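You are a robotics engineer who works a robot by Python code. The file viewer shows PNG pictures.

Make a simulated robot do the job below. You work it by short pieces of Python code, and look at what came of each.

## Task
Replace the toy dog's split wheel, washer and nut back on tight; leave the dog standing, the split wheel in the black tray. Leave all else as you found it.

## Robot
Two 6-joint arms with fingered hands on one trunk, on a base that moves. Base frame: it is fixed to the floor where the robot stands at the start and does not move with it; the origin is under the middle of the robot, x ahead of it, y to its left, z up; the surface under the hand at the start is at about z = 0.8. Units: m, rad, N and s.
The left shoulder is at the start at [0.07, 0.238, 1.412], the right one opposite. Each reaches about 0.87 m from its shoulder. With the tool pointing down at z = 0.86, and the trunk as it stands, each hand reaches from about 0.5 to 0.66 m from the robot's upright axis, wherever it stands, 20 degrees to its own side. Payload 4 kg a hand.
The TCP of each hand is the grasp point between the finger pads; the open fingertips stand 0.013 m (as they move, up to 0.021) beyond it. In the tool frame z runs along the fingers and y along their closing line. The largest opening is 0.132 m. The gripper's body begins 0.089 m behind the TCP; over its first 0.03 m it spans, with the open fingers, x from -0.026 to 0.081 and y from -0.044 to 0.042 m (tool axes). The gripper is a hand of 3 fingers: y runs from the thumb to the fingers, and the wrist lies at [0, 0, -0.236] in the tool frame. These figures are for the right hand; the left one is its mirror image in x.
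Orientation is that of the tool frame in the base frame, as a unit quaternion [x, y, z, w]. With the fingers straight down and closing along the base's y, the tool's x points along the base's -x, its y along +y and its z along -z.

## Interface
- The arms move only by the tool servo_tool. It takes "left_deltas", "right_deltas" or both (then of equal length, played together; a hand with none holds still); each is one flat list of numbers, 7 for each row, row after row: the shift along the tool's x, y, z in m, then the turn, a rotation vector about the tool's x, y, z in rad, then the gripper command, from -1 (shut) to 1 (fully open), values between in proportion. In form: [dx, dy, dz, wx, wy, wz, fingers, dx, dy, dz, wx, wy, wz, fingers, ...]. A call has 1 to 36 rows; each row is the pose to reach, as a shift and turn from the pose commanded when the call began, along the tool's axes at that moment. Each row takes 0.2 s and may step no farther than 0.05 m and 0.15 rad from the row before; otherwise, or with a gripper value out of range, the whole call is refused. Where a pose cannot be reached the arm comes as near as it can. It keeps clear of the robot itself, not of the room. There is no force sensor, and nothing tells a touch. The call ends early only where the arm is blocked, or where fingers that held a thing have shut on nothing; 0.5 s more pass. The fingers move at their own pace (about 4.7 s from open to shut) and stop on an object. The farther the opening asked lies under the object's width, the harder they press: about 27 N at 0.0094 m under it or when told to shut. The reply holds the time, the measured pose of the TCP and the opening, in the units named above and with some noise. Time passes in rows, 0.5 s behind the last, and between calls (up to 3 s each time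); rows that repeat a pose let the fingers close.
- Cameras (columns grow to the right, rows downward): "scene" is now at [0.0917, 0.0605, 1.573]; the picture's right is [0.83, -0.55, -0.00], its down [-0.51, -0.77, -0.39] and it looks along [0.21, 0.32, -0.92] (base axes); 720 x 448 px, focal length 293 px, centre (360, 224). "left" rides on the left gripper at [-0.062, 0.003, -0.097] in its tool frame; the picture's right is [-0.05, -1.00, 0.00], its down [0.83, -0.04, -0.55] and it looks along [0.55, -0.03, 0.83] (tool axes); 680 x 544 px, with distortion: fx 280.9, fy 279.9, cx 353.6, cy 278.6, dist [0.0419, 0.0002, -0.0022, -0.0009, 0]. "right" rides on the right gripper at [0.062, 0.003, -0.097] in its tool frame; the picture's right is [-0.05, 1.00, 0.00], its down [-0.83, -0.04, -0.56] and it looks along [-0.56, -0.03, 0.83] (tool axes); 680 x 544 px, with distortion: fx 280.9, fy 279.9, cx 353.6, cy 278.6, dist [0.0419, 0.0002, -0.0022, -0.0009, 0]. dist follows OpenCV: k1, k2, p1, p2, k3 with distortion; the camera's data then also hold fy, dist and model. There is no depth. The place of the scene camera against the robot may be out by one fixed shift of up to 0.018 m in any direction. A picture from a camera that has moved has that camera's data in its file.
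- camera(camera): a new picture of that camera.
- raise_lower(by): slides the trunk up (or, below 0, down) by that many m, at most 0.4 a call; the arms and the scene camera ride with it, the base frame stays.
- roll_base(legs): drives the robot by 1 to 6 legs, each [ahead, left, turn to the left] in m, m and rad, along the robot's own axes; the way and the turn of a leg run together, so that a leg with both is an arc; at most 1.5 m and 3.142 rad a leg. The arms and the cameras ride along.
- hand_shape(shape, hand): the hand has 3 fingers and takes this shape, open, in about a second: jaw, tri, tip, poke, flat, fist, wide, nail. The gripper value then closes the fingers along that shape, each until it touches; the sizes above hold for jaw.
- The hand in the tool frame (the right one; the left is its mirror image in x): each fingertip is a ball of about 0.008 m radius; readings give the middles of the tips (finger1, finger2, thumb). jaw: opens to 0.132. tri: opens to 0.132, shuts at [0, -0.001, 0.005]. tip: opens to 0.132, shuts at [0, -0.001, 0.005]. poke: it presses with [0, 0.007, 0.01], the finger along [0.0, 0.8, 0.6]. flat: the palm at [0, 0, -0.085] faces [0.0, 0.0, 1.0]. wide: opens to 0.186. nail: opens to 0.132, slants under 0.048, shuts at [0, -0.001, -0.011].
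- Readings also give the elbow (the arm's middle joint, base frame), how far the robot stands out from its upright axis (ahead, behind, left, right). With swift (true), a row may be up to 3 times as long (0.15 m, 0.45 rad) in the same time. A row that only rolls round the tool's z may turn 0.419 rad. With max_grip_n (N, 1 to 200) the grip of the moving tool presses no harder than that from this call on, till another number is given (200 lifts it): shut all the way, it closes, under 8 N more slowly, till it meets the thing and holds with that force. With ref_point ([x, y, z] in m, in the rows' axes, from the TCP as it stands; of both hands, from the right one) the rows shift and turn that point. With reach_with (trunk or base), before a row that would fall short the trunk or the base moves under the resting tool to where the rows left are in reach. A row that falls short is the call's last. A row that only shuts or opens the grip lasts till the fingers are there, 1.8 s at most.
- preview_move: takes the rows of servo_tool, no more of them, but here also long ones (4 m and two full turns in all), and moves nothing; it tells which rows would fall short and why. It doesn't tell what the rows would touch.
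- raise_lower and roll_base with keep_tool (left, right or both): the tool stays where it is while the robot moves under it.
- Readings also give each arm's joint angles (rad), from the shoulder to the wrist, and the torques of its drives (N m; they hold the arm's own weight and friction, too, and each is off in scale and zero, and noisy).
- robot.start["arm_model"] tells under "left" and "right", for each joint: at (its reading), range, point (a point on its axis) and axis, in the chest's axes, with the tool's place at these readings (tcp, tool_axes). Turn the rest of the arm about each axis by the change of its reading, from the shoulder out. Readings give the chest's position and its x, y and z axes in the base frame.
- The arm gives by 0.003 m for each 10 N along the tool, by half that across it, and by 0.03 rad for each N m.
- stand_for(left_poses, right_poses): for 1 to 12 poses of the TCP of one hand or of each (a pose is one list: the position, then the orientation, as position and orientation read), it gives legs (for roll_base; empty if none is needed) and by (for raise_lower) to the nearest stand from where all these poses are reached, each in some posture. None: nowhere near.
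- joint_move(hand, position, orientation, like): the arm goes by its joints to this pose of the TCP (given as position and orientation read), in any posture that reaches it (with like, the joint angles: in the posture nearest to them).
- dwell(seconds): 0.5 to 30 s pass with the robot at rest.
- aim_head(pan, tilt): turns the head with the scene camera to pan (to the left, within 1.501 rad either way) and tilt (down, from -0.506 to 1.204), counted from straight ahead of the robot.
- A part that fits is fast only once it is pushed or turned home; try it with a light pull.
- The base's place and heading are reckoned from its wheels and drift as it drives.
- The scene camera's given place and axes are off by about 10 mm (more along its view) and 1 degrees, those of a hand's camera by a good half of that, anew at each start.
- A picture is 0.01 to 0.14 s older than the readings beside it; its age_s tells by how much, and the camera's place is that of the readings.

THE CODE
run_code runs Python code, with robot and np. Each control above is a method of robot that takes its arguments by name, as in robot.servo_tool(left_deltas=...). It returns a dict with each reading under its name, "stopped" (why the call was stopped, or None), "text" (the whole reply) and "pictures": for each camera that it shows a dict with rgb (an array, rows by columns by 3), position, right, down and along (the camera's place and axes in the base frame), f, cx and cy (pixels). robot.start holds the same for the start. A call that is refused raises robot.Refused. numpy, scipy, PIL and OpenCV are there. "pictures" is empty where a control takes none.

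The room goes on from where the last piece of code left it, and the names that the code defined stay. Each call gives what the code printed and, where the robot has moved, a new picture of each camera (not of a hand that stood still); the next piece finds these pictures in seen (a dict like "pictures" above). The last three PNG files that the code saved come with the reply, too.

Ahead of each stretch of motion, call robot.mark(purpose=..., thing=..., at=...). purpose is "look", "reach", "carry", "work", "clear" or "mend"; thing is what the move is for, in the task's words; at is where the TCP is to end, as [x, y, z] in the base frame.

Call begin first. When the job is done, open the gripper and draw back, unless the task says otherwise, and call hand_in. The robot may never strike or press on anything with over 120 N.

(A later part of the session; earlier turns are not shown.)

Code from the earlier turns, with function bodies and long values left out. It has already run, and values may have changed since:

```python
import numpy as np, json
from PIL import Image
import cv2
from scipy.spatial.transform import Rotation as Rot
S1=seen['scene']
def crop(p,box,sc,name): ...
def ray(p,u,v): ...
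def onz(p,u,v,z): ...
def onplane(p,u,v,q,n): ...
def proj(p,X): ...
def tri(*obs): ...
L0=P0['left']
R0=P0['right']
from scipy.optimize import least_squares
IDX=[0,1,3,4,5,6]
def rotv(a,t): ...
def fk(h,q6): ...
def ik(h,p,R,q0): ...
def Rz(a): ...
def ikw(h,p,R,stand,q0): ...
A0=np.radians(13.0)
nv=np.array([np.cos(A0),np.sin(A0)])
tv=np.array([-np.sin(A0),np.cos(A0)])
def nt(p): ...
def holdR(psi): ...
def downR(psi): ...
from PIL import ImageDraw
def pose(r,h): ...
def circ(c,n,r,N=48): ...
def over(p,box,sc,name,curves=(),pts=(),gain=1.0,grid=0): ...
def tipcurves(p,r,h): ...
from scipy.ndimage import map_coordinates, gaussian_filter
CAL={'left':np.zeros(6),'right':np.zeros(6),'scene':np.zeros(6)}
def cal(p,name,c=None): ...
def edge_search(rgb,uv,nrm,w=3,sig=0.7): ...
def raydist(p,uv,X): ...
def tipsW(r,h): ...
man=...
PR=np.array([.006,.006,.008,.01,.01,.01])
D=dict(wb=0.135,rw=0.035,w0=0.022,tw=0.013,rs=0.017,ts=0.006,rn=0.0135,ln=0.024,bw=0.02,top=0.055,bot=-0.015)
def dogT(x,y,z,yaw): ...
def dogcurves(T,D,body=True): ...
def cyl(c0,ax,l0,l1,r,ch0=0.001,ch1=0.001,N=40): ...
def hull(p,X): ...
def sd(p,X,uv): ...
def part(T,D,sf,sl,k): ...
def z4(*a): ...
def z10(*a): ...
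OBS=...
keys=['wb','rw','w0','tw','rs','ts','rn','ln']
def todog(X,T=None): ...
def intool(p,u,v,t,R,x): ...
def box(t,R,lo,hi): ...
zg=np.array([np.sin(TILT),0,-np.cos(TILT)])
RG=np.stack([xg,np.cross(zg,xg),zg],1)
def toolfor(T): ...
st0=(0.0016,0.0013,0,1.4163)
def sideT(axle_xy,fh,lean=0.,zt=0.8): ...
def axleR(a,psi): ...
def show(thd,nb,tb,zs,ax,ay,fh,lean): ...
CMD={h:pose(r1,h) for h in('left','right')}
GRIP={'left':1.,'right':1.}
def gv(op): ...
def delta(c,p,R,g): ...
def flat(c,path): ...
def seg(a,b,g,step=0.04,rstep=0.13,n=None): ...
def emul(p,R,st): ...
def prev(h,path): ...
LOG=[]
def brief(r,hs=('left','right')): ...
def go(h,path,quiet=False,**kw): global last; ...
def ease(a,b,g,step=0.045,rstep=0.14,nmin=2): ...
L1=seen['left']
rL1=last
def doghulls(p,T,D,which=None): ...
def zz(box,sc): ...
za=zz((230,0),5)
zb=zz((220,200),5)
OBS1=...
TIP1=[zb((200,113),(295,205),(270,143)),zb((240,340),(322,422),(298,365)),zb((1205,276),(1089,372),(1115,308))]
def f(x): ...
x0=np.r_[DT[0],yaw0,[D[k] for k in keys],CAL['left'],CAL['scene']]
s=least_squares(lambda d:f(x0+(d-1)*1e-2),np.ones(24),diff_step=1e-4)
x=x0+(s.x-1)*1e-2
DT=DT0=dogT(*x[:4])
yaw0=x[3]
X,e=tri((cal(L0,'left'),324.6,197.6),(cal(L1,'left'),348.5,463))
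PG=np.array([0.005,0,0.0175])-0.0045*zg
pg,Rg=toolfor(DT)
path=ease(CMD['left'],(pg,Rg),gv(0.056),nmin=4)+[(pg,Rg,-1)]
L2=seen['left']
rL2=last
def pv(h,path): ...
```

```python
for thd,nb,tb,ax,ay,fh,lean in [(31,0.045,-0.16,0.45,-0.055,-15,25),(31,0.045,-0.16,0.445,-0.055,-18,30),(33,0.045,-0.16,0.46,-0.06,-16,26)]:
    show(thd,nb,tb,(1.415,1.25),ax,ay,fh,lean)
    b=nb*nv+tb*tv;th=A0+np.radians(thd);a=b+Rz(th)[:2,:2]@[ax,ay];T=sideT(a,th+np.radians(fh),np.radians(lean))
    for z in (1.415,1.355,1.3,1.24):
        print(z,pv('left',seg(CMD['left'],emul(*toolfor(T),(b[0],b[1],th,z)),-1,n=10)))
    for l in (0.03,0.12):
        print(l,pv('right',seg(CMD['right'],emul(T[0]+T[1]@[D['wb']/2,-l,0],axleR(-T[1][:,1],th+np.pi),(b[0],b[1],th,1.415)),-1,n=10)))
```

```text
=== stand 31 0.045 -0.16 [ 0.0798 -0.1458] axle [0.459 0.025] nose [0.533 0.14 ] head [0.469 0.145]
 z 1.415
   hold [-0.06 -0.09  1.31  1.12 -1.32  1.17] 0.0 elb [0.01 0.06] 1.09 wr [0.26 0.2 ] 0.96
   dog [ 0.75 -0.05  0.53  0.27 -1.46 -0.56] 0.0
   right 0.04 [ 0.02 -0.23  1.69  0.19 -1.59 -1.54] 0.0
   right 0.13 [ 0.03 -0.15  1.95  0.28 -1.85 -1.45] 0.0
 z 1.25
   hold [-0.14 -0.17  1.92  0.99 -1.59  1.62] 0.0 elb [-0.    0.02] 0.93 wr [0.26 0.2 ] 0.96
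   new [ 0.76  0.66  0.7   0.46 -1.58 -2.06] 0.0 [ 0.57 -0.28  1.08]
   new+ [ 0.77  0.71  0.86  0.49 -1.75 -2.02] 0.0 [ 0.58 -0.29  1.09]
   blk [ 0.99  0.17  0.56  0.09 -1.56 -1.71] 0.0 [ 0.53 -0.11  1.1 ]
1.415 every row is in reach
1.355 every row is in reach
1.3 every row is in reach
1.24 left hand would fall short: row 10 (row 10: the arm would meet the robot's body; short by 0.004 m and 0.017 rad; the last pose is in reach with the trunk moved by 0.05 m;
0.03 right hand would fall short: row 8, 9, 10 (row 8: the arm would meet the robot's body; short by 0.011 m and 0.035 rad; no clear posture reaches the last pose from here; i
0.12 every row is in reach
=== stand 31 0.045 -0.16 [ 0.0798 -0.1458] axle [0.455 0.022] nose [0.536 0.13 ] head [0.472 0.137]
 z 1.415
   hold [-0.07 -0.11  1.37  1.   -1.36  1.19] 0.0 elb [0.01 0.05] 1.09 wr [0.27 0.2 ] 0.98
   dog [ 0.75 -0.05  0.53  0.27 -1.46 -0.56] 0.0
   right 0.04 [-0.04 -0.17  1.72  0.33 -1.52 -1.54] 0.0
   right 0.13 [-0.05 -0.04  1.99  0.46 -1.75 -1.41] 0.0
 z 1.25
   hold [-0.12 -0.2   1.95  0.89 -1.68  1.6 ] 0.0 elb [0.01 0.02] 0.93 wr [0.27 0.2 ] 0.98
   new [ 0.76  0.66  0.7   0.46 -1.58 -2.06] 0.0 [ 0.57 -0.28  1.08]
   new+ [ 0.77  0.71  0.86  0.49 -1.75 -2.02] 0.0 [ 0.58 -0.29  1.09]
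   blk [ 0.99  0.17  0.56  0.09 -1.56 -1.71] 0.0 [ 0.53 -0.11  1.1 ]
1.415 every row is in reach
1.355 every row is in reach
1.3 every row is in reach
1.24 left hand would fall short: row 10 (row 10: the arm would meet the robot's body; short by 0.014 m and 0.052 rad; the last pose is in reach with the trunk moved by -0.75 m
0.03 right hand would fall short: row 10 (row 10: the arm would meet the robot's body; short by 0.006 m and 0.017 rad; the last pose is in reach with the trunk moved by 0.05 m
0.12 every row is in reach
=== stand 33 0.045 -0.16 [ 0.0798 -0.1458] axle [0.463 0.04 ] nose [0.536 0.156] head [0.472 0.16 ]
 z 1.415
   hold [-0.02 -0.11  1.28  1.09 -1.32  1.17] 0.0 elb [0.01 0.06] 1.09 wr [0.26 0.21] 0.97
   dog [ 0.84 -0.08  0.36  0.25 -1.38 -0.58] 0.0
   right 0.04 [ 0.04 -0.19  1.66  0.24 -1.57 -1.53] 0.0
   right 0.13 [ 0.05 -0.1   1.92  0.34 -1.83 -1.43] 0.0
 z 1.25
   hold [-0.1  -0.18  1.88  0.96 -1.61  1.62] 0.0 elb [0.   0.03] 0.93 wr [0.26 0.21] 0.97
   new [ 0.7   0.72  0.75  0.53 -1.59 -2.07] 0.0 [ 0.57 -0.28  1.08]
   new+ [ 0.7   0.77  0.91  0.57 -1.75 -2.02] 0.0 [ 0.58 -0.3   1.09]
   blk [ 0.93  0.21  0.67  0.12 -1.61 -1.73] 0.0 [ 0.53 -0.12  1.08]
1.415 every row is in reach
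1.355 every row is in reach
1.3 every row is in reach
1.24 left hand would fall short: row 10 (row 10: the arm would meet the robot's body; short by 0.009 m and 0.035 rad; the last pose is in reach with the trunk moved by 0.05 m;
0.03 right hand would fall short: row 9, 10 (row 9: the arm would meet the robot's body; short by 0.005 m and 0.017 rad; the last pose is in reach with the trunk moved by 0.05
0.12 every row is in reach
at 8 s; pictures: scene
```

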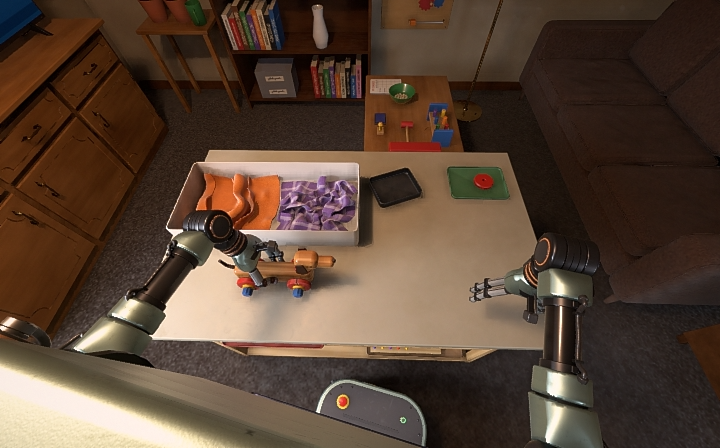

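```python
def check(thd,nb,tb,ax,ay,fh,lean,z):
    show(thd,nb,tb,(z,z),ax,ay,fh,lean)
    b=nb*nv+tb*tv;th=A0+np.radians(thd);a=b+Rz(th)[:2,:2]@[ax,ay];T=sideT(a,th+np.radians(fh),np.radians(lean));st=(b[0],b[1],th,z)
    for dy in (0,-0.02):
        p,R=emul(*toolfor(T),st);print(' L',dy,pv('left',seg(CMD['left'],(p+[0,dy,0],R),-1,n=10))[:120])
    for l,dy in ((0.03,0),(0.03,0.02),(0.12,0)):
        p,R=emul(T[0]+T[1]@[D['wb']/2,-l,0],axleR(-T[1][:,1],th+np.pi),st);print(' R',l,dy,pv('right',seg(CMD['right'],(p+[0,dy,0],R),-1,n=10))[:120])
check(48,0.04,-0.18,0.54,-0.08,-15,25,1.32)
check(55,0.04,-0.2,0.56,-0.11,-15,18,1.32)
check(58,0.04,-0.2,0.56,-0.14,-10,10,1.32)
```

```text
=== stand 48 0.04 -0.18 [ 0.0795 -0.1664] axle [0.461 0.168] nose [0.498 0.3  ] head [0.435 0.286]
 z 1.32
   hold [ 0.15 -0.16  1.37  1.01 -1.41  1.43] 0.0 elb [-0.    0.05] 1.01 wr [0.22 0.27] 0.96
   dog [ 1.08 -0.32  0.19  0.15 -1.44 -0.57] 0.02
   right 0.04 [ 0.35 -0.13  1.58  0.3  -1.79 -1.42] 0.0
   right 0.13 [ 0.41 -0.03  1.77  0.44 -2.01 -1.31] 0.004
 z 1.32
   hold [ 0.15 -0.16  1.37  1.01 -1.41  1.43] 0.0 elb [-0.    0.05] 1.01 wr [0.22 0.27] 0.96
   new [ 0.24  0.99  0.74  0.99 -1.33 -2.26] 0.0 [ 0.59 -0.29  1.15]
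   new+ [ 0.09  1.14  0.95  1.16 -1.4  -2.13] 0.0 [ 0.6  -0.33  1.19]
   blk [ 0.63  0.5   0.83  0.4  -1.53 -1.9 ] 0.0 [ 0.55 -0.13  1.11]
 L 0 every row is in reach
 L -0.02 left hand would fall short: row 10 (row 10: the arm would meet the robot's body; short by 0.022 m and 0.07 rad; the last
 R 0.03 0 every row is in reach
 R 0.03 0.02 right hand would fall short: row 9, 10 (row 9: the arm would meet the robot's body; short by 0.016 m and 0.035 rad; no c
 R 0.12 0 every row is in reach
=== stand 55 0.04 -0.2 [ 0.084  -0.1859] axle [0.451 0.196] nose [0.469 0.335] head [0.408 0.314]
 z 1.32
   hold [ 0.25 -0.18  1.15  1.13 -1.35  1.35] 0.0 elb [-0.01  0.05] 1.02 wr [0.19 0.28] 0.94
   dog [ 1.08 -0.4   0.18  0.11 -1.4  -0.6 ] 0.05
   right 0.04 [ 0.45 -0.12  1.48  0.19 -1.83 -1.45] 0.0
   right 0.13 [ 0.51 -0.05  1.64  0.3  -2.01 -1.39] 0.017
 z 1.32
   hold [ 0.25 -0.18  1.15  1.13 -1.35  1.35] 0.0 elb [-0.01  0.05] 1.02 wr [0.19 0.28] 0.94
   new [-0.12  1.15  0.83  1.33 -1.2  -2.29] 0.0 [ 0.61 -0.31  1.18]
   new+ [-0.55  1.46  1.03  1.79 -1.06 -2.2 ] 0.0 [ 0.63 -0.32  1.27]
   blk [ 0.48  0.65  0.94  0.56 -1.53 -1.93] 0.0 [ 0.56 -0.15  1.1 ]
 L 0 left hand would fall short: row 10 (row 10: the arm would meet the robot's body; short by 0.01 m and 0.035 rad; the last
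 L -0.02 left hand would fall short: row 10 (row 10: the arm would meet the robot's body; short by 0.036 m and 0.14 rad; the last
 R 0.03 0 every row is in reach
 R 0.03 0.02 every row is in reach
 R 0.12 0 right hand would fall short: row 8, 9, 10 (row 8: joint 5 at its end (1 is at the shoulder); short by 0.012 m and 0.017 
=== stand 58 0.04 -0.2 [ 0.084  -0.1859] axle [0.455 0.201] nose [0.451 0.343] head [0.393 0.315]
 z 1.32
   hold [ 0.22 -0.23  1.06  1.25 -1.24  1.27] 0.0 elb [-0.01  0.03] 1.02 wr [0.18 0.25] 0.91
   dog [ 1.09 -0.4   0.16  0.16 -1.38 -0.66] 0.065
   right 0.04 [ 0.5  -0.13  1.43  0.06 -1.89 -1.49] 0.0
   right 0.13 [ 0.58 -0.1   1.53  0.11 -2.01 -1.46] 0.034
 z 1.32
   hold [ 0.22 -0.23  1.06  1.25 -1.24  1.27] 0.0 elb [-0.01  0.03] 1.02 wr [0.18 0.25] 0.91
   new [-0.31  1.22  0.84  1.53 -1.11 -2.34] 0.0 [ 0.62 -0.3   1.2 ]
   new+ [-0.83  1.57  0.95  2.14 -0.94 -2.38] 0.009 [ 0.64 -0.28  1.29]
   blk [ 0.39  0.73  1.    0.67 -1.52 -1.94] 0.0 [ 0.57 -0.16  1.11]
 L 0 left hand would fall short: row 10 (row 10: the arm would meet the robot's body; short by 0.039 m and 0.14 rad; the last
 L -0.02 left hand would fall short: row 9, 10 (row 9: the arm would meet the robot's body; short by 0.015 m and 0.052 rad; the l
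 R 0.03 0 every row is in reach
 R 0.03 0.02 every row is in reach
 R 0.12 0 right hand would fall short: row 6, 7, 8, 9, 10 (row 6: joint 5 at its end (1 is at the shoulder); short by 0.012 m and
at 8 s; pictures: scene
```

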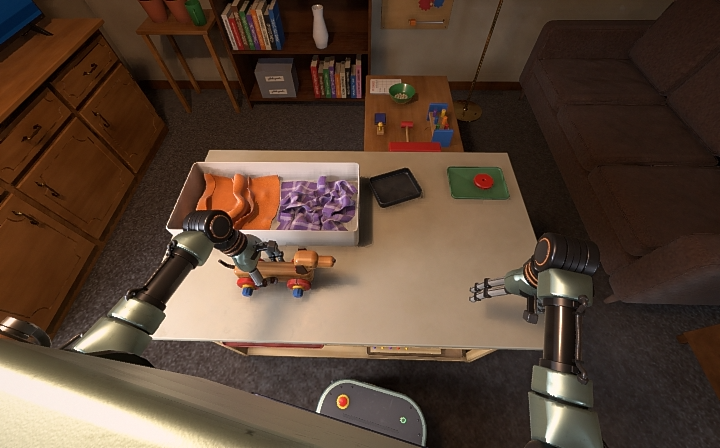

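```python
check(49,0.04,-0.17,0.565,-0.073,-20,25,1.345)
check(50,0.04,-0.17,0.58,-0.075,-20,24,1.35)
```

```text
=== stand 49 0.04 -0.17 [ 0.0772 -0.1566] axle [0.466 0.209] nose [0.512 0.338] head [0.449 0.328]
 z 1.345
   hold [ 0.33 -0.1   1.05  1.08 -1.42  1.28] 0.0 elb [0.02 0.11] 1.05 wr [0.23 0.33] 0.96
   dog [ 1.04 -0.34  0.19  0.13 -1.38 -0.57] 0.027
   right 0.04 [ 0.38 -0.15  1.45  0.27 -1.66 -1.45] 0.0
   right 0.13 [ 0.41 -0.07  1.68  0.37 -1.91 -1.36] 0.0
 z 1.345
   hold [ 0.33 -0.1   1.05  1.08 -1.42  1.28] 0.0 elb [0.02 0.11] 1.05 wr [0.23 0.33] 0.96
   new [ 0.29  0.96  0.58  0.97 -1.26 -2.37] 0.0 [ 0.59 -0.26  1.17]
   new+ [ 0.07  1.12  0.87  1.17 -1.34 -2.21] 0.0 [ 0.59 -0.31  1.2 ]
   blk [ 0.6   0.52  0.77  0.43 -1.46 -1.94] 0.0 [ 0.55 -0.12  1.13]
 L 0 every row is in reach
 L -0.02 every row is in reach
 R 0.03 0 every row is in reach
 R 0.03 0.02 right hand would fall short: row 9, 10 (row 9: the arm would meet the robot's body; short by 0.025 m and 0.052 rad; no c
 R 0.12 0 every row is in reach
=== stand 50 0.04 -0.17 [ 0.0772 -0.1566] axle [0.47  0.226] nose [0.514 0.357] head [0.45  0.347]
 z 1.35
   hold [ 0.41 -0.1   0.91  1.12 -1.39  1.22] 0.0 elb [0.03 0.13] 1.07 wr [0.23 0.35] 0.96
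   dog [ 1.03 -0.36  0.19  0.12 -1.37 -0.58] 0.032
   right 0.04 [ 0.43 -0.14  1.37  0.26 -1.63 -1.46] 0.0
   right 0.13 [ 0.46 -0.07  1.6   0.34 -1.89 -1.38] 0.0
 z 1.35
   hold [ 0.41 -0.1   0.91  1.12 -1.39  1.22] 0.0 elb [0.03 0.13] 1.07 wr [0.23 0.35] 0.96
   new [ 0.27  0.97  0.56  1.   -1.24 -2.4 ] 0.0 [ 0.59 -0.26  1.18]
   new+ [ 0.03  1.14  0.86  1.21 -1.31 -2.23] 0.0 [ 0.6  -0.31  1.21]
   blk [ 0.58  0.54  0.78  0.45 -1.44 -1.95] 0.0 [ 0.55 -0.12  1.13]
 L 0 every row is in reach
 L -0.02 every row is in reach
 R 0.03 0 every row is in reach
 R 0.03 0.02 every row is in reach
 R 0.12 0 every row is in reach
at 8 s; pictures: scene
```

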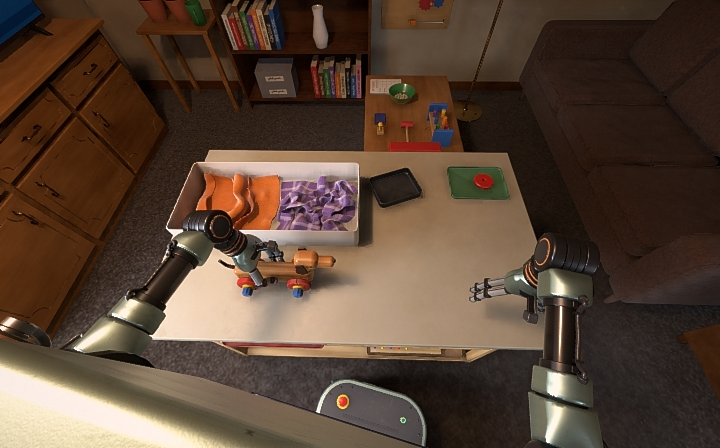

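```python
thd,nb,tb,ax,ay,fh,lean,zc=50,0.04,-0.17,0.575,-0.078,-20,24,1.35
b=nb*nv+tb*tv;TH=A0+np.radians(thd);a=b+Rz(TH)[:2,:2]@[ax,ay];TW=sideT(a,TH+np.radians(fh),np.radians(lean));ST=(b[0],b[1],TH,zc)
ph,Rh=toolfor(TW);hover=(ph+[0,0,0.078],Rh);print(ph)
def smooth(s): return 3*s**2-2*s**3
def blend(a,b,g,n,zfun=None,s0=0.0,s1=1.0):
    w=Rot.from_matrix(a[1].T@b[1]).as_rotvec();out=[]
    for k in range(1,n+1):
        t=k/n;u=np.clip((t-s0)/(s1-s0),0,1);u=0.5*u+0.5*smooth(u);p=a[0]+(b[0]-a[0])*u
        if zfun: p=np.r_[p[:2],zfun(t)]
        out.append((p,a[1]@Rot.from_rotvec(w*u).as_matrix(),g))
    return out
A=CMD['left']
pathL=blend(A,hover,-1,26,zfun=lambda t:A[0][2]+(hover[0][2]-A[0][2])*smooth(min(t/0.33,1)),s0=0.1)
q=np.array(last['left_joint angles'])[IDX]
dogpts=np.vstack([part((np.zeros(3),np.eye(3)),D,sf,sl,k) for sf in(1,-1) for sl in(1,-1) for k in 'wn']+[[[0.17,0,0.09],[0.16,0.013,0.08],[0.1,0.03,0.066],[0.105,0.02,0],[0.11,0.025,0.125],[-0.125,0,0.08]]])
for p,R,g in pathL[1::3]:
    q,e,el,w=ikw('left',p,R,st0,q);X=p+(dogpts-PG)@RG@R.T;nn=X[:,:2]@nv
    print(q.round(2),round(e,3),'minz',X[:,2].min().round(3),'over bin minz',X[nn>0.54,2].min().round(3) if (nn>0.54).any() else None)
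print(pv('left',pathL))
x0_,y0_,h0_=last['robot x, y, heading'];dth=TH-h0_;d=Rz(-h0_)[:2,:2]@(b-[x0_,y0_]);leg=Rz(-dth/2)[:2,:2]@d/np.sinc(dth/2/np.pi);print('leg',leg,dth)
for s in np.linspace(0.1,1,7):
    c=Rz(dth*s/2)[:2,:2]@leg*s*np.sinc(dth*s/2/np.pi)
    q,e,el,w=ikw('left',*hover,(c[0],c[1],dth*s,1.4163),q);print(nt(c),q.round(2),round(e,3))
pR,RR=emul(TW[0]+TW[1]@[D['wb']/2,-0.15,0],axleR(-TW[1][:,1],TH+np.pi),ST);pR=pR+[0,-0.03,0];print(pR)
pathR=blend(CMD['right'],(pR,RR),gv(0.046),26);print(pv('right',pathR))
```

```text
[0.3478 0.2915 0.87  ]
[-0.16  0.59  1.65  0.92 -1.39  0.22] 0.0 minz 0.815 over bin minz None
[-0.21  0.73  1.76  1.12 -1.36  0.42] 0.0 minz 0.853 over bin minz None
[-0.31  0.9   1.82  1.39 -1.19  0.64] 0.0 minz 0.876 over bin minz None
[-0.44  0.97  1.8   1.64 -0.96  0.75] 0.0 minz 0.867 over bin minz 1.042
[-0.58  1.    1.8   1.91 -0.73  0.8 ] 0.0 minz 0.863 over bin minz 1.04
[-0.7   0.96  1.82  2.19 -0.53  0.78] 0.0 minz 0.863 over bin minz 1.026
[-0.78  0.87  1.86  2.44 -0.39  0.74] 0.0 minz 0.866 over bin minz 1.003
[-0.83  0.76  1.9   2.64 -0.29  0.68] 0.0 minz 0.872 over bin minz None
[-0.85  0.67  1.93  2.8  -0.22  0.61] 0.0 minz 0.879 over bin minz None
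every row is in reach
leg [-0.0207 -0.1829] 1.0985574287564277
[-0.0052 -0.0177] [-0.7   0.63  1.88  2.16 -0.32  1.21] 0.0
[-0.0092 -0.0449] [-0.48  0.51  1.8   1.76 -0.58  1.5 ] 0.0
[-0.0087 -0.0725] [-0.27  0.38  1.68  1.56 -0.83  1.55] 0.0
[-0.0037 -0.0996] [-0.08  0.24  1.55  1.42 -1.05  1.52] 0.0
[ 0.0056 -0.1255] [ 0.08  0.11  1.39  1.3  -1.22  1.46] 0.0
[ 0.0191 -0.1496] [ 0.24 -0.01  1.2   1.19 -1.34  1.37] 0.0
[ 0.0364 -0.1711] [ 0.39 -0.11  0.98  1.1  -1.41  1.27] 0.0
[ 0.5557 -0.164   1.0645]
every row is in reach
at 8 s; pictures: scene
```

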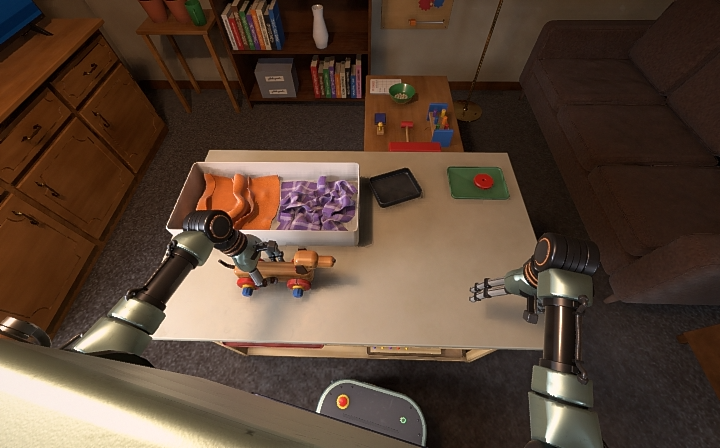

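```python
w_all=Rot.from_matrix(A[1].T@Rh).as_rotvec()
for u in (0.7,0.8):
    mid=(hover[0]*[1,1,1],A[1]@Rot.from_rotvec(w_all*u).as_matrix())
    q,e,el,w=ikw('left',*mid,st0,np.array([-0.7,0.96,1.82,2.19,-0.53,0.78]));print(u,q.round(2),el)
    X=mid[0]+(dogpts-PG)@RG@mid[1].T;nn=X[:,:2]@nv;print(X[:,2].min(),nn.max(),X[nn.argmax()])
    for s in np.linspace(0.2,1,5):
        c=Rz(dth*s/2)[:2,:2]@leg*s*np.sinc(dth*s/2/np.pi)
        q,e,el,w=ikw('left',*mid,(c[0],c[1],dth*s,1.4163),q);print('  ',q.round(2),round(e,3))
```

```text
0.7 [-0.77  0.92  1.88  2.26 -0.44  0.78] [-0.0449  0.4921  1.2526]
0.863525640305596 0.5556801694253085 [0.486  0.365  1.0369]
   [-0.37  0.65  1.73  1.72 -0.89  1.1 ] 0.0
   [-0.05  0.4   1.54  1.45 -1.26  1.08] 0.0
   [ 0.22  0.19  1.29  1.24 -1.5   0.97] 0.0
   [ 0.45  0.01  0.98  1.05 -1.61  0.81] 0.0
   [ 0.77 -0.13  0.43  0.91 -1.56  0.58] 0.0
0.8 [-0.81  0.85  1.89  2.43 -0.37  0.73] [-0.063   0.4779  1.2448]
0.8660159814995226 0.550408337731252 [0.4726 0.3996 1.0196]
   [-0.44  0.64  1.75  1.8  -0.75  1.2 ] 0.0
   [-0.12  0.41  1.58  1.52 -1.12  1.23] 0.0
   [ 0.14  0.2   1.35  1.32 -1.38  1.14] 0.0
   [ 0.37  0.03  1.07  1.14 -1.52  1.01] 0.0
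   [ 0.62 -0.12  0.65  1.   -1.54  0.82] 0.0
at 8 s; pictures: none, as the robot has not moved
```

```python
def go2(pl,pr,**kw):
    global last
    r=robot.servo_tool(left_deltas=flat(CMD['left'],pl),right_deltas=flat(CMD['right'],pr),**kw)
    for h,pp in(('left',pl),('right',pr)): CMD[h]=(np.array(pp[-1][0]),np.array(pp[-1][1]));GRIP[h]=pp[-1][2]
    last=r;LOG.append(r)
    if r['stopped']: print(r['text']);raise RuntimeError('stopped')
    brief(r);return r
def maxstep(c,path):
    f=np.array(flat(c,path)).reshape(-1,7);f=np.vstack([np.zeros(7),f]);d=np.diff(f,axis=0)
    Rs=[c[1]]+[p[1] for p in path]
    return np.linalg.norm(d[:,:3],axis=1).max().round(3),np.linalg.norm(d[:,3:6],axis=1).max().round(3),max(Rot.from_matrix(a.T@b).magnitude() for a,b in zip(Rs,Rs[1:]))
N=32
mid=(hover[0],A[1]@Rot.from_rotvec(w_all*0.75).as_matrix())
pathL=blend(A,mid,-1,N,zfun=lambda t:A[0][2]+(hover[0][2]-A[0][2])*smooth(min(t/0.33,1)),s0=0.1)
pR2=pR+[0,-0.03,0]
pathR=[(p,R@Rz(4.2*(k+1)/N),g) for k,(p,R,g) in enumerate(blend(CMD['right'],(pR2,RR),gv(0.046),N))]
print(maxstep(CMD['left'],pathL),maxstep(CMD['right'],pathR))
q=np.array(last['right_joint angles'])[IDX]
for p,R,g in pathR[3::4]:
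    q,e,el,w=ikw('right',p,R,st0,q)
print(q,e)
print(pv('right',pathR),pv('left',pathL))
```

```text
(np.float64(0.013), np.float64(0.074), 0.07413779358040393) (np.float64(0.008), np.float64(0.152), 0.1333364976051993)
[ 0.4615  0.1448  1.6536  0.5686 -1.9286  2.856 ] 9.217118902184507e-08
every row is in reach every row is in reach
at 8 s; pictures: scene
```

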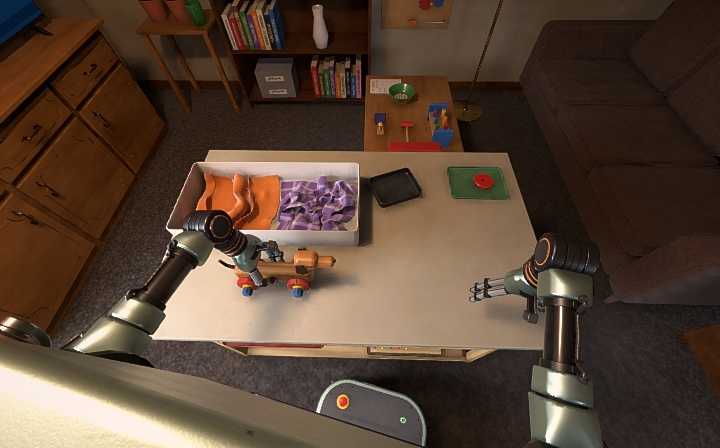

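```python
N=34
pathL=blend(A,mid,-1,N,zfun=lambda t:A[0][2]+(hover[0][2]-A[0][2])*smooth(min(t/0.33,1)),s0=0.1)
pathR=[(p,R@Rz(4.2*(k+1)/N),g) for k,(p,R,g) in enumerate(blend(CMD['right'],(pR2,RR),gv(0.046),N))]
robot.mark(purpose="carry",thing="toy dog",at=[float(v) for v in ph])
r=go2(pathL,pathR)
```

```text
t 15.6 stopped None chest [0.002, 0.0011, 1.4163]
  left [0.3483 0.2907 0.9466] err(tool)mm [0.6 0.6 1.5] rot [-0.001  0.006  0.004] open 0.0355 q [-0.794, 0.876, 0.0, 1.883, 2.332, -0.405, 0.752] tq [0.07, 5.71, -0.92, 5.37, 0.77, -0.72, -0.46] tips [[-0.0126, 0.0276, 0.0046], [0.0123, 0.0263, 0.005], [0.0005, -0.0242, 0.0025]]
  right [ 0.5536 -0.1937  1.0641] err(tool)mm [-1.2  1.8  0.2] rot [ 0.002 -0.004 -0.002] open 0.0468 q [0.443, 0.155, 0.0, 1.669, 0.585, -1.92, 2.855] tq [15.04, 1.92, 0.12, 3.89, 0.43, 0.2, -0.1] tips [[0.0115, 0.031, 0.0041], [-0.012, 0.0319, 0.005], [-0.0003, -0.0314, 0.004]]
at 16 s; pictures: scene, right, left
```

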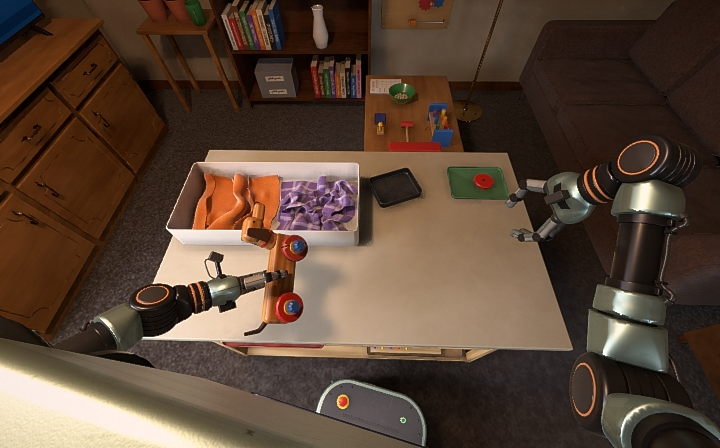

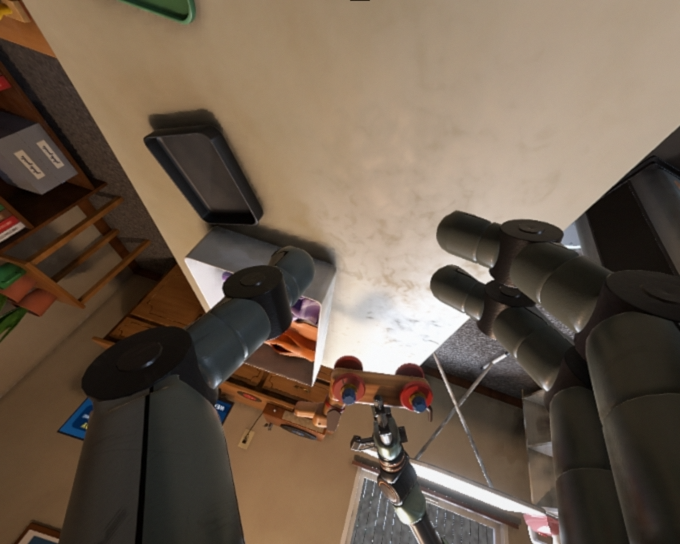

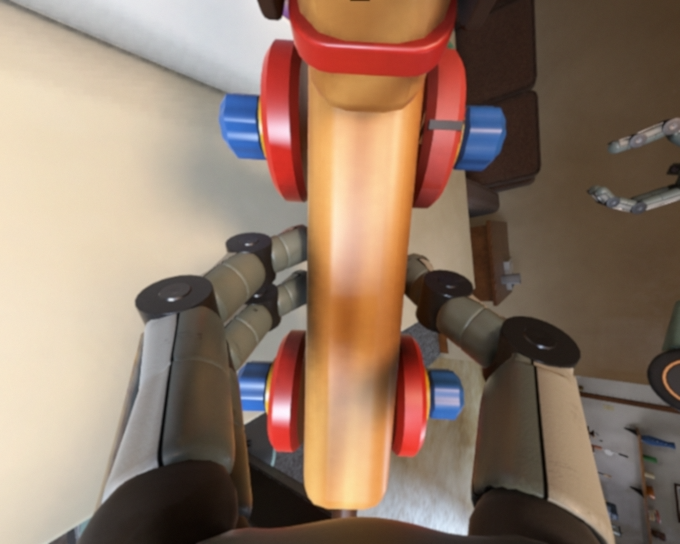

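```python
V3=dict(seen);rV3=last
robot.mark(purpose="carry",thing="toy dog",at=[float(v) for v in ph])
r=robot.roll_base(legs=[[float(leg[0]),float(leg[1]),float(dth)]],keep_tool='left');last=r;print(r['text'])
```

```text
clock: 24.6
left_position: [0.3597, 0.2807, 0.9471]
left_orientation: [-0.12, 0.849, -0.409, 0.312]
left_opening: 0.0353
left_shape: jaw
left_fingertips: [[-0.0126, 0.0276, 0.0046], [0.0117, 0.0276, 0.0049], [0.0005, -0.0242, 0.0025]]
left_joint angles: [0.644, -0.127, 0.0, 0.628, 0.951, -1.571, 0.724]
left_joint torques: [15.12, -4.89, -0.64, 6.38, 2.08, -0.82, -0.37]
left_elbow: [0.0379, 0.1884, 1.1766]
right_position: [0.512, 0.2312, 1.0625]
right_orientation: [0.977, -0.009, -0.141, -0.157]
right_opening: 0.0468
right_shape: jaw
right_fingertips: [[0.0115, 0.031, 0.0041], [-0.012, 0.0319, 0.005], [-0.0003, -0.0314, 0.004]]
right_joint angles: [0.438, 0.157, 0.0, 1.679, 0.588, -1.922, 2.857]
right_joint torques: [14.72, 1.69, 0.06, 4.09, 0.34, 0.12, -0.05]
right_elbow: [0.4353, -0.0956, 1.1379]
trunk travel left (down, up): [-0.858, 0.082]
robot x, y, heading: [0.0682, -0.1543, 1.062]
stands out: [0.631, 0.236, 0.298, 0.341]
chest position: [0.0745, -0.1535, 1.4159]
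chest axes: [[0.4861, 0.8739, -0.0036], [-0.8739, 0.4861, 0.0004], [0.0021, 0.0029, 1.0]]
head pan, tilt: [0.25, 1.0]
at 25 s; pictures: scene, right, left
```

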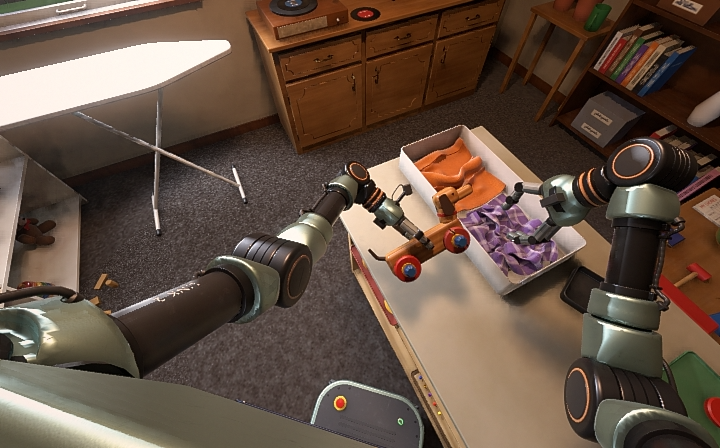

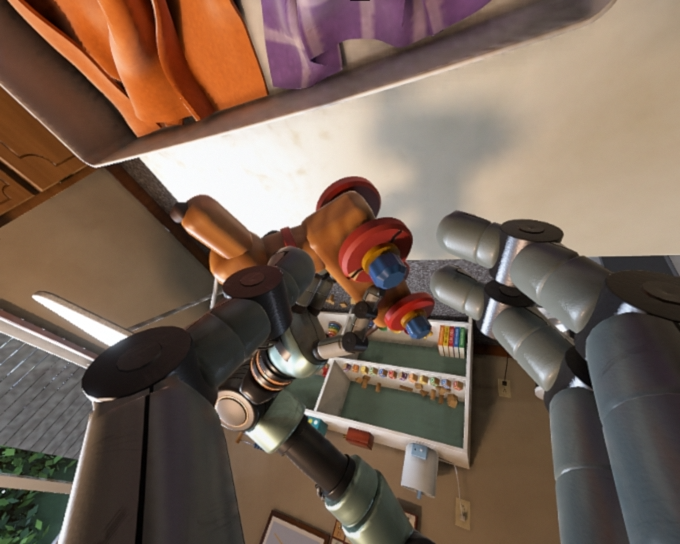

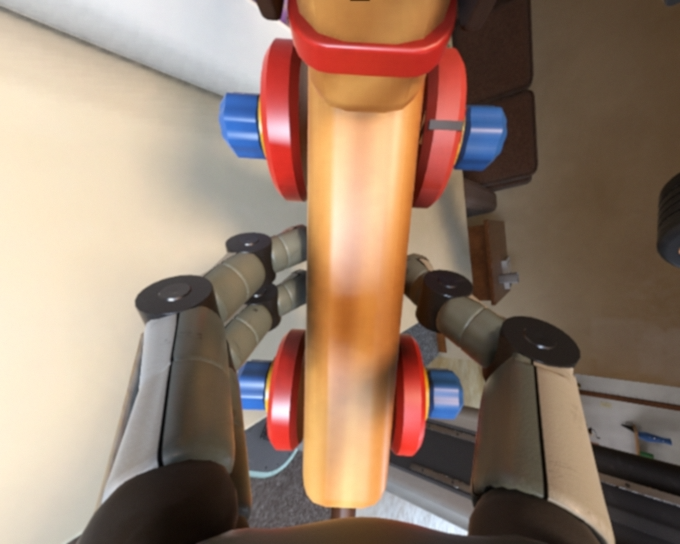

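```python
V4=dict(seen);rV4=last
pa,Ra=pose(rV3,'left');pb,Rb=pose(rV4,'left');wd=Rot.from_matrix(Rb@Ra.T).as_rotvec();print('drift rot',wd)
DR=Rz(wd[2]);Dt=pb-DR@pa;Dt[2]=0
def drift(X): return DR@np.array(X)+Dt
def undrift(X): return (np.array(X)-Dt)@DR
def NT(X): X=undrift(X);return np.stack([X[...,:2]@nv,X[...,:2]@tv,X[...,2]],-1)
print('base true',NT(np.array(rV4['chest position'])),np.degrees(1.063-wd[2]-A0))
for h in('left','right'): CMD[h]=pose(rV4,h)
def masks(rgb):
    hsv=cv2.cvtColor(cv2.GaussianBlur(rgb,(3,3),0.6),cv2.COLOR_RGB2HSV).astype(float);H,S,V=hsv[...,0]*2,hsv[...,1]/255,hsv[...,2]
    return {'w':(((H<13)|(H>345))&(S>0.36)&(V>25)).astype(float),'n':((H>200)&(H<245)&(S>0.27)&(V>25)).astype(float),'s':((H>36)&(H<56)&(S>0.58)&(V>60)).astype(float)}
def contour_obs(p,X,m,w=5,step=3,occl=()):
    uv,e,_=hull(p,X);uv=np.vstack([uv,uv[:1]]);L=np.r_[0,np.cumsum(np.linalg.norm(np.diff(uv,axis=0),axis=1))]
    s=np.arange(0,L[-1],step);P=np.stack([np.interp(s,L,uv[:,0]),np.interp(s,L,uv[:,1])],1)
    Nn=e[(P@e[:,:2].T+e[:,2]).argmax(1),:2];t=np.arange(-w,w+.01,.25);o=[];n=[]
    hid=np.zeros(len(P),bool)
    for Y in occl: hid|=sd(p,Y,P)<2.5
    for a,b,hd in zip(P,Nn,hid):
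        Q=a+t[:,None]*b
        if hd or Q.min()<2 or Q[:,0].max()>m.shape[1]-3 or Q[:,1].max()>m.shape[0]-3: continue
        v=map_coordinates(m,[Q[:,1],Q[:,0]],order=1)>0.5
        k=np.nonzero(v[:-1]&~v[1:])[0]
        if len(k)==1 and v[max(k[0]-5,0):k[0]].all() and not v[k[0]+1:].any(): o.append(Q[k[0]]);n.append(b)
    if not o: return np.zeros((0,2))
    o,st=edge_search(p['rgb'],np.array(o),np.array(n),w=2);return o[st>4]
def bodypts(T):
    o,R=T;a=np.linspace(0,2*np.pi,24,endpoint=False)
    c=np.stack([0.008*np.sign(np.cos(a)+1e-9)+0.012*np.cos(a),0.0165+0.0135*np.sign(np.sin(a)+1e-9)+0.012*np.sin(a)],1)
    return np.array([o+R@[f,l,u] for f in(-0.096,0.1) for l,u in c])
def dog_obs(p,T,w=5,skip=()):
    M=masks(p['rgb']);out=[];c=todog(p['position'],T)
    lmid={'w':0.030,'s':0.04,'n':0.052}
    for sf in(1,-1):
        for sl in(1,-1):
            for k in 'wn':
                if (sf,sl,k) in skip: continue
                l=sl*lmid[k];oc=[]
                if (c[1]*sl)<0.024: oc.append(bodypts(T))
                for sl2 in(1,-1):
                    for k2 in 'wsn':
                        l2=sl2*lmid[k2]
                        if (sf,sl2,k2) not in skip and (sl2,k2)!=(sl,k) and (l2-l)*(c[1]-l2)>0: oc.append(part(T,D,sf,sl2,k2))
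                uv=contour_obs(p,part(T,D,sf,sl,k),M[k],w,occl=oc)
                if len(uv)>2: out.append(((sf,sl,k),uv))
    return out
def pert(T,x): return T[0]+T[1]@x[:3],T[1]@Rot.from_rotvec(x[3:6]).as_matrix()
def lsq(f,x0,sc,**kw):
    sc=np.ones(len(x0))*sc;s=least_squares(lambda d:f(x0+(d-1)*sc),np.ones(len(x0)),diff_step=1e-3,**kw);s.xx=x0+(s.x-1)*sc
    try: s.sig=np.sqrt(np.diag(np.linalg.inv(s.jac.T@s.jac)))*sc
    except Exception: s.sig=None
    return s
def fitdog(views,T,ws=(12,6,3),skip=(),pr=(.01,.01,.01,.1,.1,.1)):
    T0=T;x=np.zeros(6)
    for w in ws:
        ob=[(p,dog_obs(p,pert(T0,x),w,skip)) for p in views]
        s=lsq(lambda x:np.concatenate([sd(p,part(pert(T0,x),D,*k),uv) for p,o in ob for k,uv in o]+[x/np.array(pr)]),x,[.003]*3+[.03]*3,loss='cauchy',f_scale=max(w/4,0.8));x=s.xx
    print('fit n',len(s.fun),'med',np.median(abs(s.fun)).round(2),'d',x.round(4))
    return pert(T0,x),ob
def drawobs(name,box,sc,ob):
    im=Image.open(name);d=ImageDraw.Draw(im)
    for k,uv in ob:
        for u,v in uv: x,y=(u+.5-box[0])*sc,(v+.5-box[1])*sc;d.ellipse([x-1.5,y-1.5,x+1.5,y+1.5],fill=(255,255,0))
    im.save(name)
def dogfromtool(c): R=c[1]@RG.T;return c[0]-R@PG,R
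qL_=cal(V4['left'],'left');qR_=cal(V4['right'],'right');qS_=cal(V4['scene'],'scene')
T4,ob=fitdog([qL_],dogfromtool(CMD['left']))
over(qL_,(200,20,530,470),2.4,'a.png',doghulls(qL_,T4,D));drawobs('a.png',(200,20),2.4,ob[0][1])
over(qR_,(290,160,460,350),5,'b.png',doghulls(qR_,T4,D),gain=1.3)
over(qS_,(360,170,490,300),7,'c.png',doghulls(qS_,T4,D),gain=1.3)
```

```text
drift rot [-0.0037 -0.0045 -0.0274]
base true [ 0.0392 -0.1642  1.4159] 49.474662993556045
fit n 293 med 0.71 d [-0.0001  0.0016 -0.0001 -0.0294  0.0268  0.0025]
at 25 s; pictures: a.png, b.png, c.png
```

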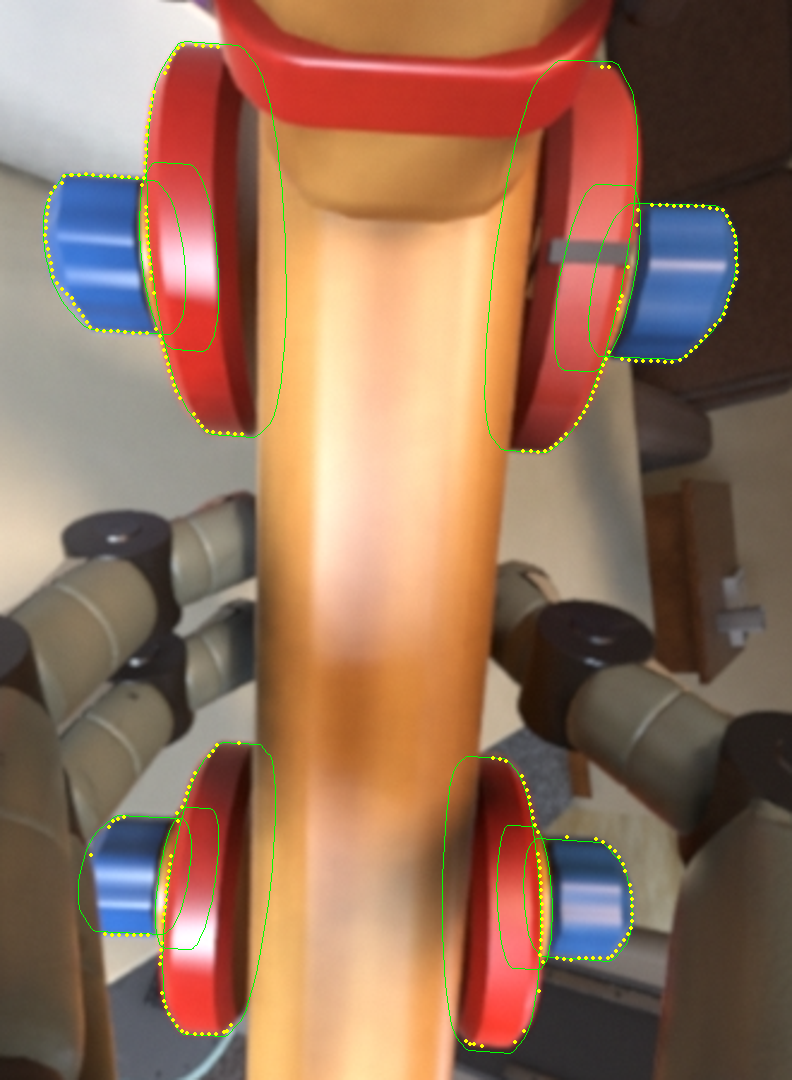

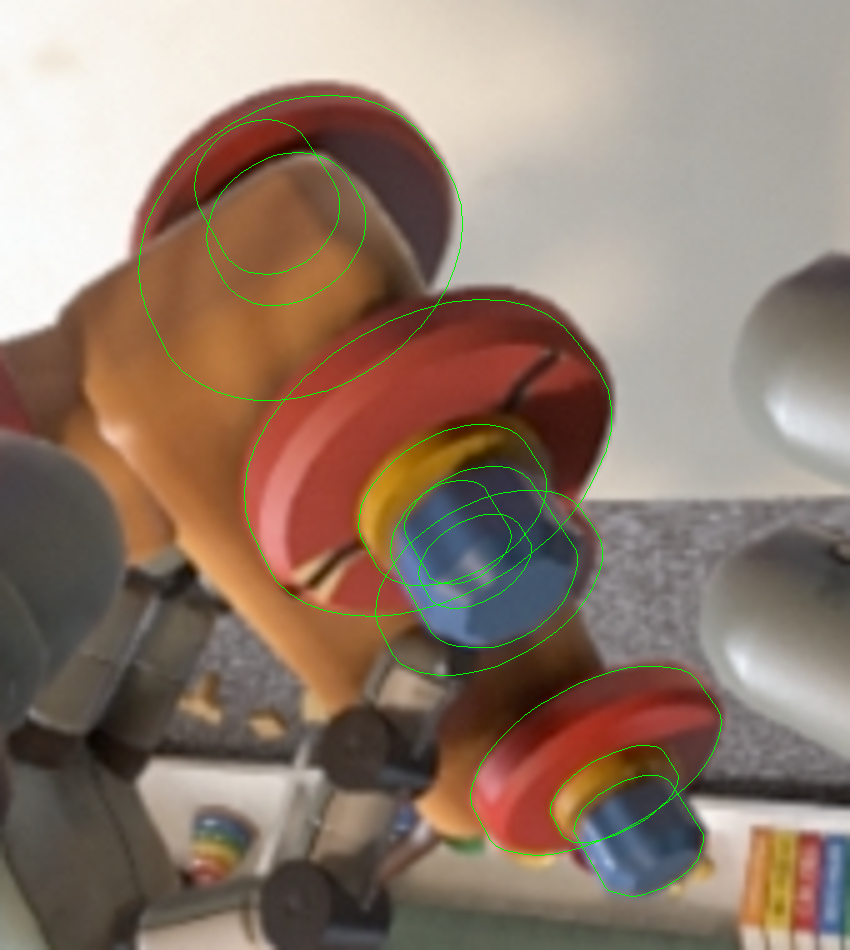

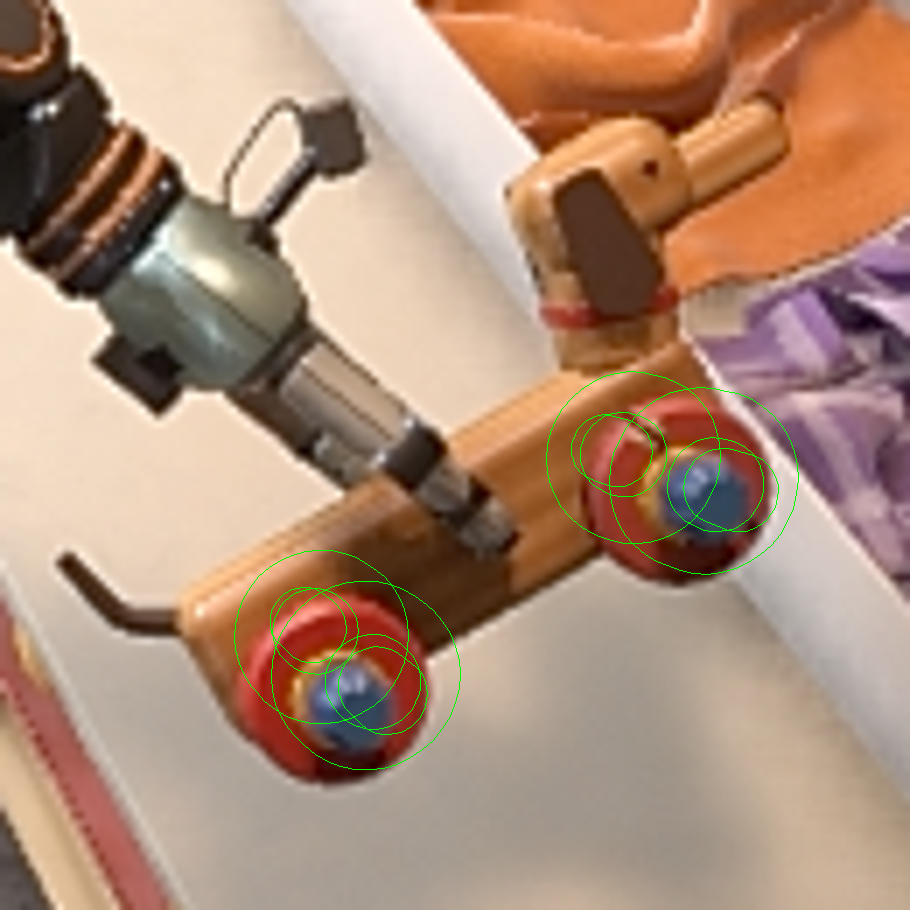

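```python
T2,_=fitdog([cal(L2,'left')],dogfromtool(pose(rL2,'left')));print('at grasp',T2[0],'table',T2[0][2]-D['rw'])
RG0,PG0=RG.copy(),PG.copy()
def setgrip(T,c):
    global RG,PG
    RG=T[1].T@c[1];PG=T[1].T@(c[0]-T[0])
setgrip(T4,CMD['left']);print(PG)
ZT=0.801
cx_,cy_=rV4['chest position'][:2];TH=1.063
a=np.array([cx_,cy_])+Rz(TH)[:2,:2]@[ax,ay];TW=sideT(a,TH+np.radians(fh),np.radians(lean),ZT)
X=TW[0]+dogpts@TW[1].T;print('low',X[:,2].min(),'max n',NT(X)[:,0].max(),'rear nut',NT(TW[0]+TW[1]@[-0.067,0.062,-0.01]))
TW=(TW[0]+[0,0,ZT-X[:,2].min()],TW[1])
ph,Rh=toolfor(TW);print(ph)
path=ease(CMD['left'],(ph+[0,0,0.073],Rh),-1,rstep=0.11);print(pv('left',path))
robot.mark(purpose="carry",thing="toy dog",at=[float(v) for v in ph])
r=go('left',path);rA=r
r=robot.raise_lower(by=-0.066);last=r
dz=r['chest position'][2]-rA['chest position'][2]
for h in CMD: CMD[h]=(CMD[h][0]+[0,0,dz],CMD[h][1])
brief(r)
```

```text
fit n 269 med 0.6 d [-0.0024  0.0003  0.0002  0.006   0.0008  0.0003]
at grasp [0.3857 0.3435 0.8343] table 0.8026705994800826
[ 0.003  -0.0022  0.0218]
low 0.8018798017549595 max n 0.5213810307677827 rear nut [0.3476 0.1703 0.8015]
[0.3615 0.2836 0.8722]
every row is in reach
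t 26.4 stopped None chest [0.0747, -0.1535, 1.4162]
  left [0.3606 0.2852 0.9445] err(tool)mm [-0.9  1.4 -1.1] rot [ 0.002 -0.001 -0.   ] open 0.0355 q [0.342, -0.119, 0.0, 1.049, 1.066, -1.388, 1.278] tq [13.19, -6.03, -0.84, 6.91, 2.2, -0.3, -0.53] tips [[-0.0126, 0.0276, 0.0046], [0.0117, 0.0276, 0.0049], [0.0005, -0.0242, 0.0025]]
t 27.8 stopped None chest [0.0754, -0.1538, 1.3496]
  left [0.361  0.2853 0.8798] err(tool)mm [-1.4 -0.4 -1.6] rot [0.001 0.001 0.002] open 0.0355 q [0.346, -0.119, 0.0, 1.044, 1.068, -1.388, 1.274] tq [13.15, -4.91, -0.68, 6.86, 2.26, -0.22, -0.5] tips [[-0.0126, 0.0276, 0.0046], [0.0117, 0.0276, 0.0049], [0.0005, -0.0242, 0.0025]]
  right [0.5138 0.2314 0.9986] err(tool)mm [ 1.  -1.1 -2.9] rot [0. 0. 0.] open 0.0468 q [0.44, 0.157, 0.0, 1.677, 0.588, -1.922, 2.857] tq [14.71, 1.29, 0.03, 3.83, 0.26, 0.21, -0.1] tips [[0.0115, 0.031, 0.0041], [-0.012, 0.0319, 0.005], [-0.0003, -0.0314, 0.004]]
at 28 s; pictures: scene, right, left
```

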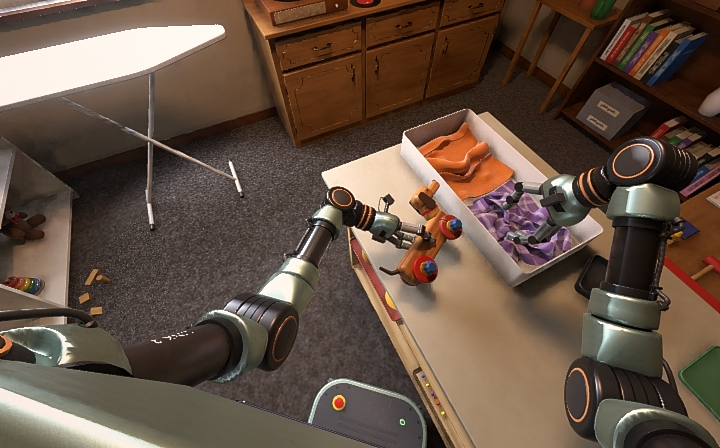

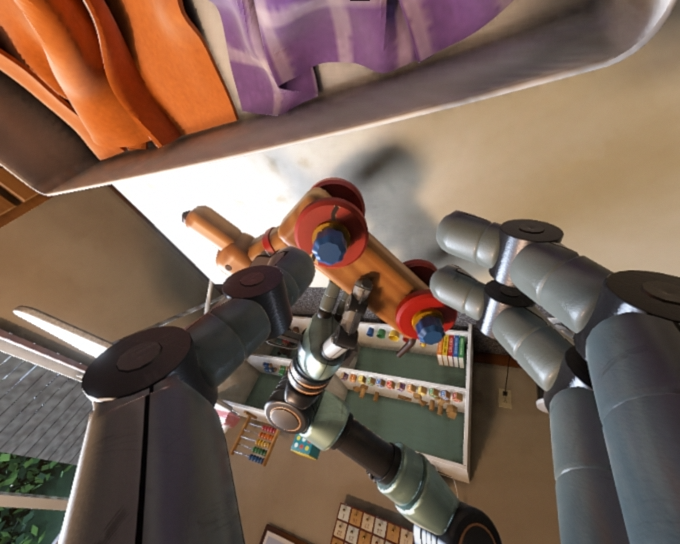

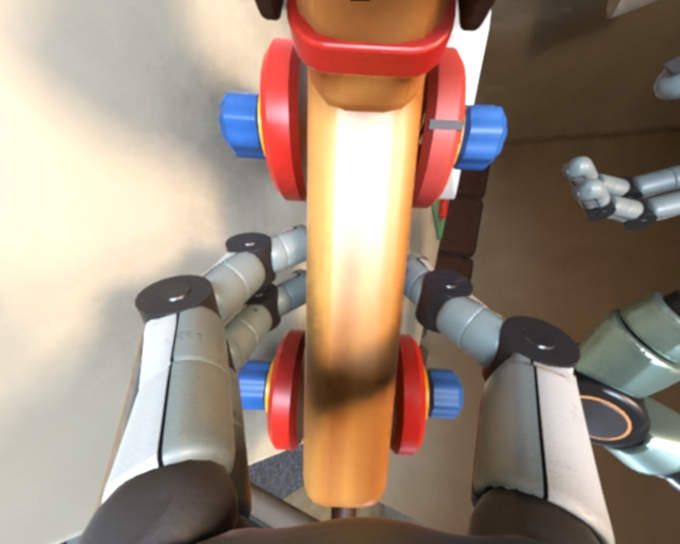

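```python
V5=dict(seen);rV5=last
for h in('left','right','scene'):
    print(h,V4[h]['position'],V5[h]['position'],V4[h]['along'],V5[h]['along'])
for h,lst in (('left',[(L0,robot.start),(L1,rL1),(L2,rL2),(V3['left'],rV3),(V4['left'],rV4),(V5['left'],rV5)]),('right',[(R0,robot.start),(V3['right'],rV3),(V4['right'],rV4),(V5['right'],rV5)])):
    for p,r_ in lst:
        t,R=pose(r_,h);print(h,R.T@(p['position']-t),R.T@p['right'],R.T@p['along'])
qL_=cal(V5['left'],'left');qR_=cal(V5['right'],'right')
T5,ob=fitdog([qL_],dogfromtool(CMD['left']))
over(qR_,(280,165,400,285),9,'a.png',doghulls(qR_,T5,D,[(1,-1)]),gain=1.4)
over(qL_,(400,40,530,215),6,'b.png',gain=1.0,grid=10)
over(qL_,(520,40,680,250),5,'c.png',tipcurves(qL_,rV5,'right'),grid=10)
```

```text
left [0.3492 0.3726 1.0172] [0.3115 0.3767 0.9264] [ 0.0928 -0.7898 -0.6064] [ 0.4241 -0.814  -0.3967]
right [0.5991 0.1997 1.1334] [0.5996 0.1977 1.0669] [-0.7562  0.2716 -0.5953] [-0.7563  0.2723 -0.5949]
scene [ 0.1219 -0.0246  1.5865] [ 0.1216 -0.0253  1.521 ] [ 0.136   0.5198 -0.8434] [ 0.1363  0.52   -0.8432]
left [-0.0639  0.0023 -0.0981] [-0.0522 -0.9987  0.0015] [ 0.5533 -0.0276  0.8325]
left [-0.063   0.0035 -0.0968] [-0.0505 -0.9987 -0.0006] [ 0.5551 -0.0285  0.8313]
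left [-0.0622  0.0028 -0.0975] [-0.053  -0.9986 -0.0004] [ 0.5552 -0.0299  0.8313]
left [-0.0636  0.0021 -0.0986] [-0.0524 -0.9987  0.0006] [ 0.5533 -0.0286  0.8325]
left [-0.0643  0.004  -0.0965] [-0.0554 -0.9984 -0.0009] [ 0.5523 -0.0314  0.8331]
left [-0.0618  0.002  -0.0957] [-0.053  -0.9986 -0.0005] [ 0.5556 -0.0298  0.8308]
right [ 0.0626  0.0034 -0.0969] [-0.0529  0.9986 -0.0008] [-0.5552 -0.0286  0.8313]
right [ 0.0653  0.0026 -0.097 ] [-0.052   0.9986  0.0002] [-0.5542 -0.029   0.8319]
right [ 0.063   0.003  -0.0981] [-0.0524  0.9986  0.0013] [-0.5529 -0.0301  0.8327]
right [ 0.0624  0.0059 -0.0961] [-0.053   0.9986  0.0018] [-0.5531 -0.0308  0.8326]
fit n 347 med 0.65 d [-0.0017 -0.0023 -0.      0.0006  0.0002 -0.0018]
at 28 s; pictures: a.png, b.png, c.png
```

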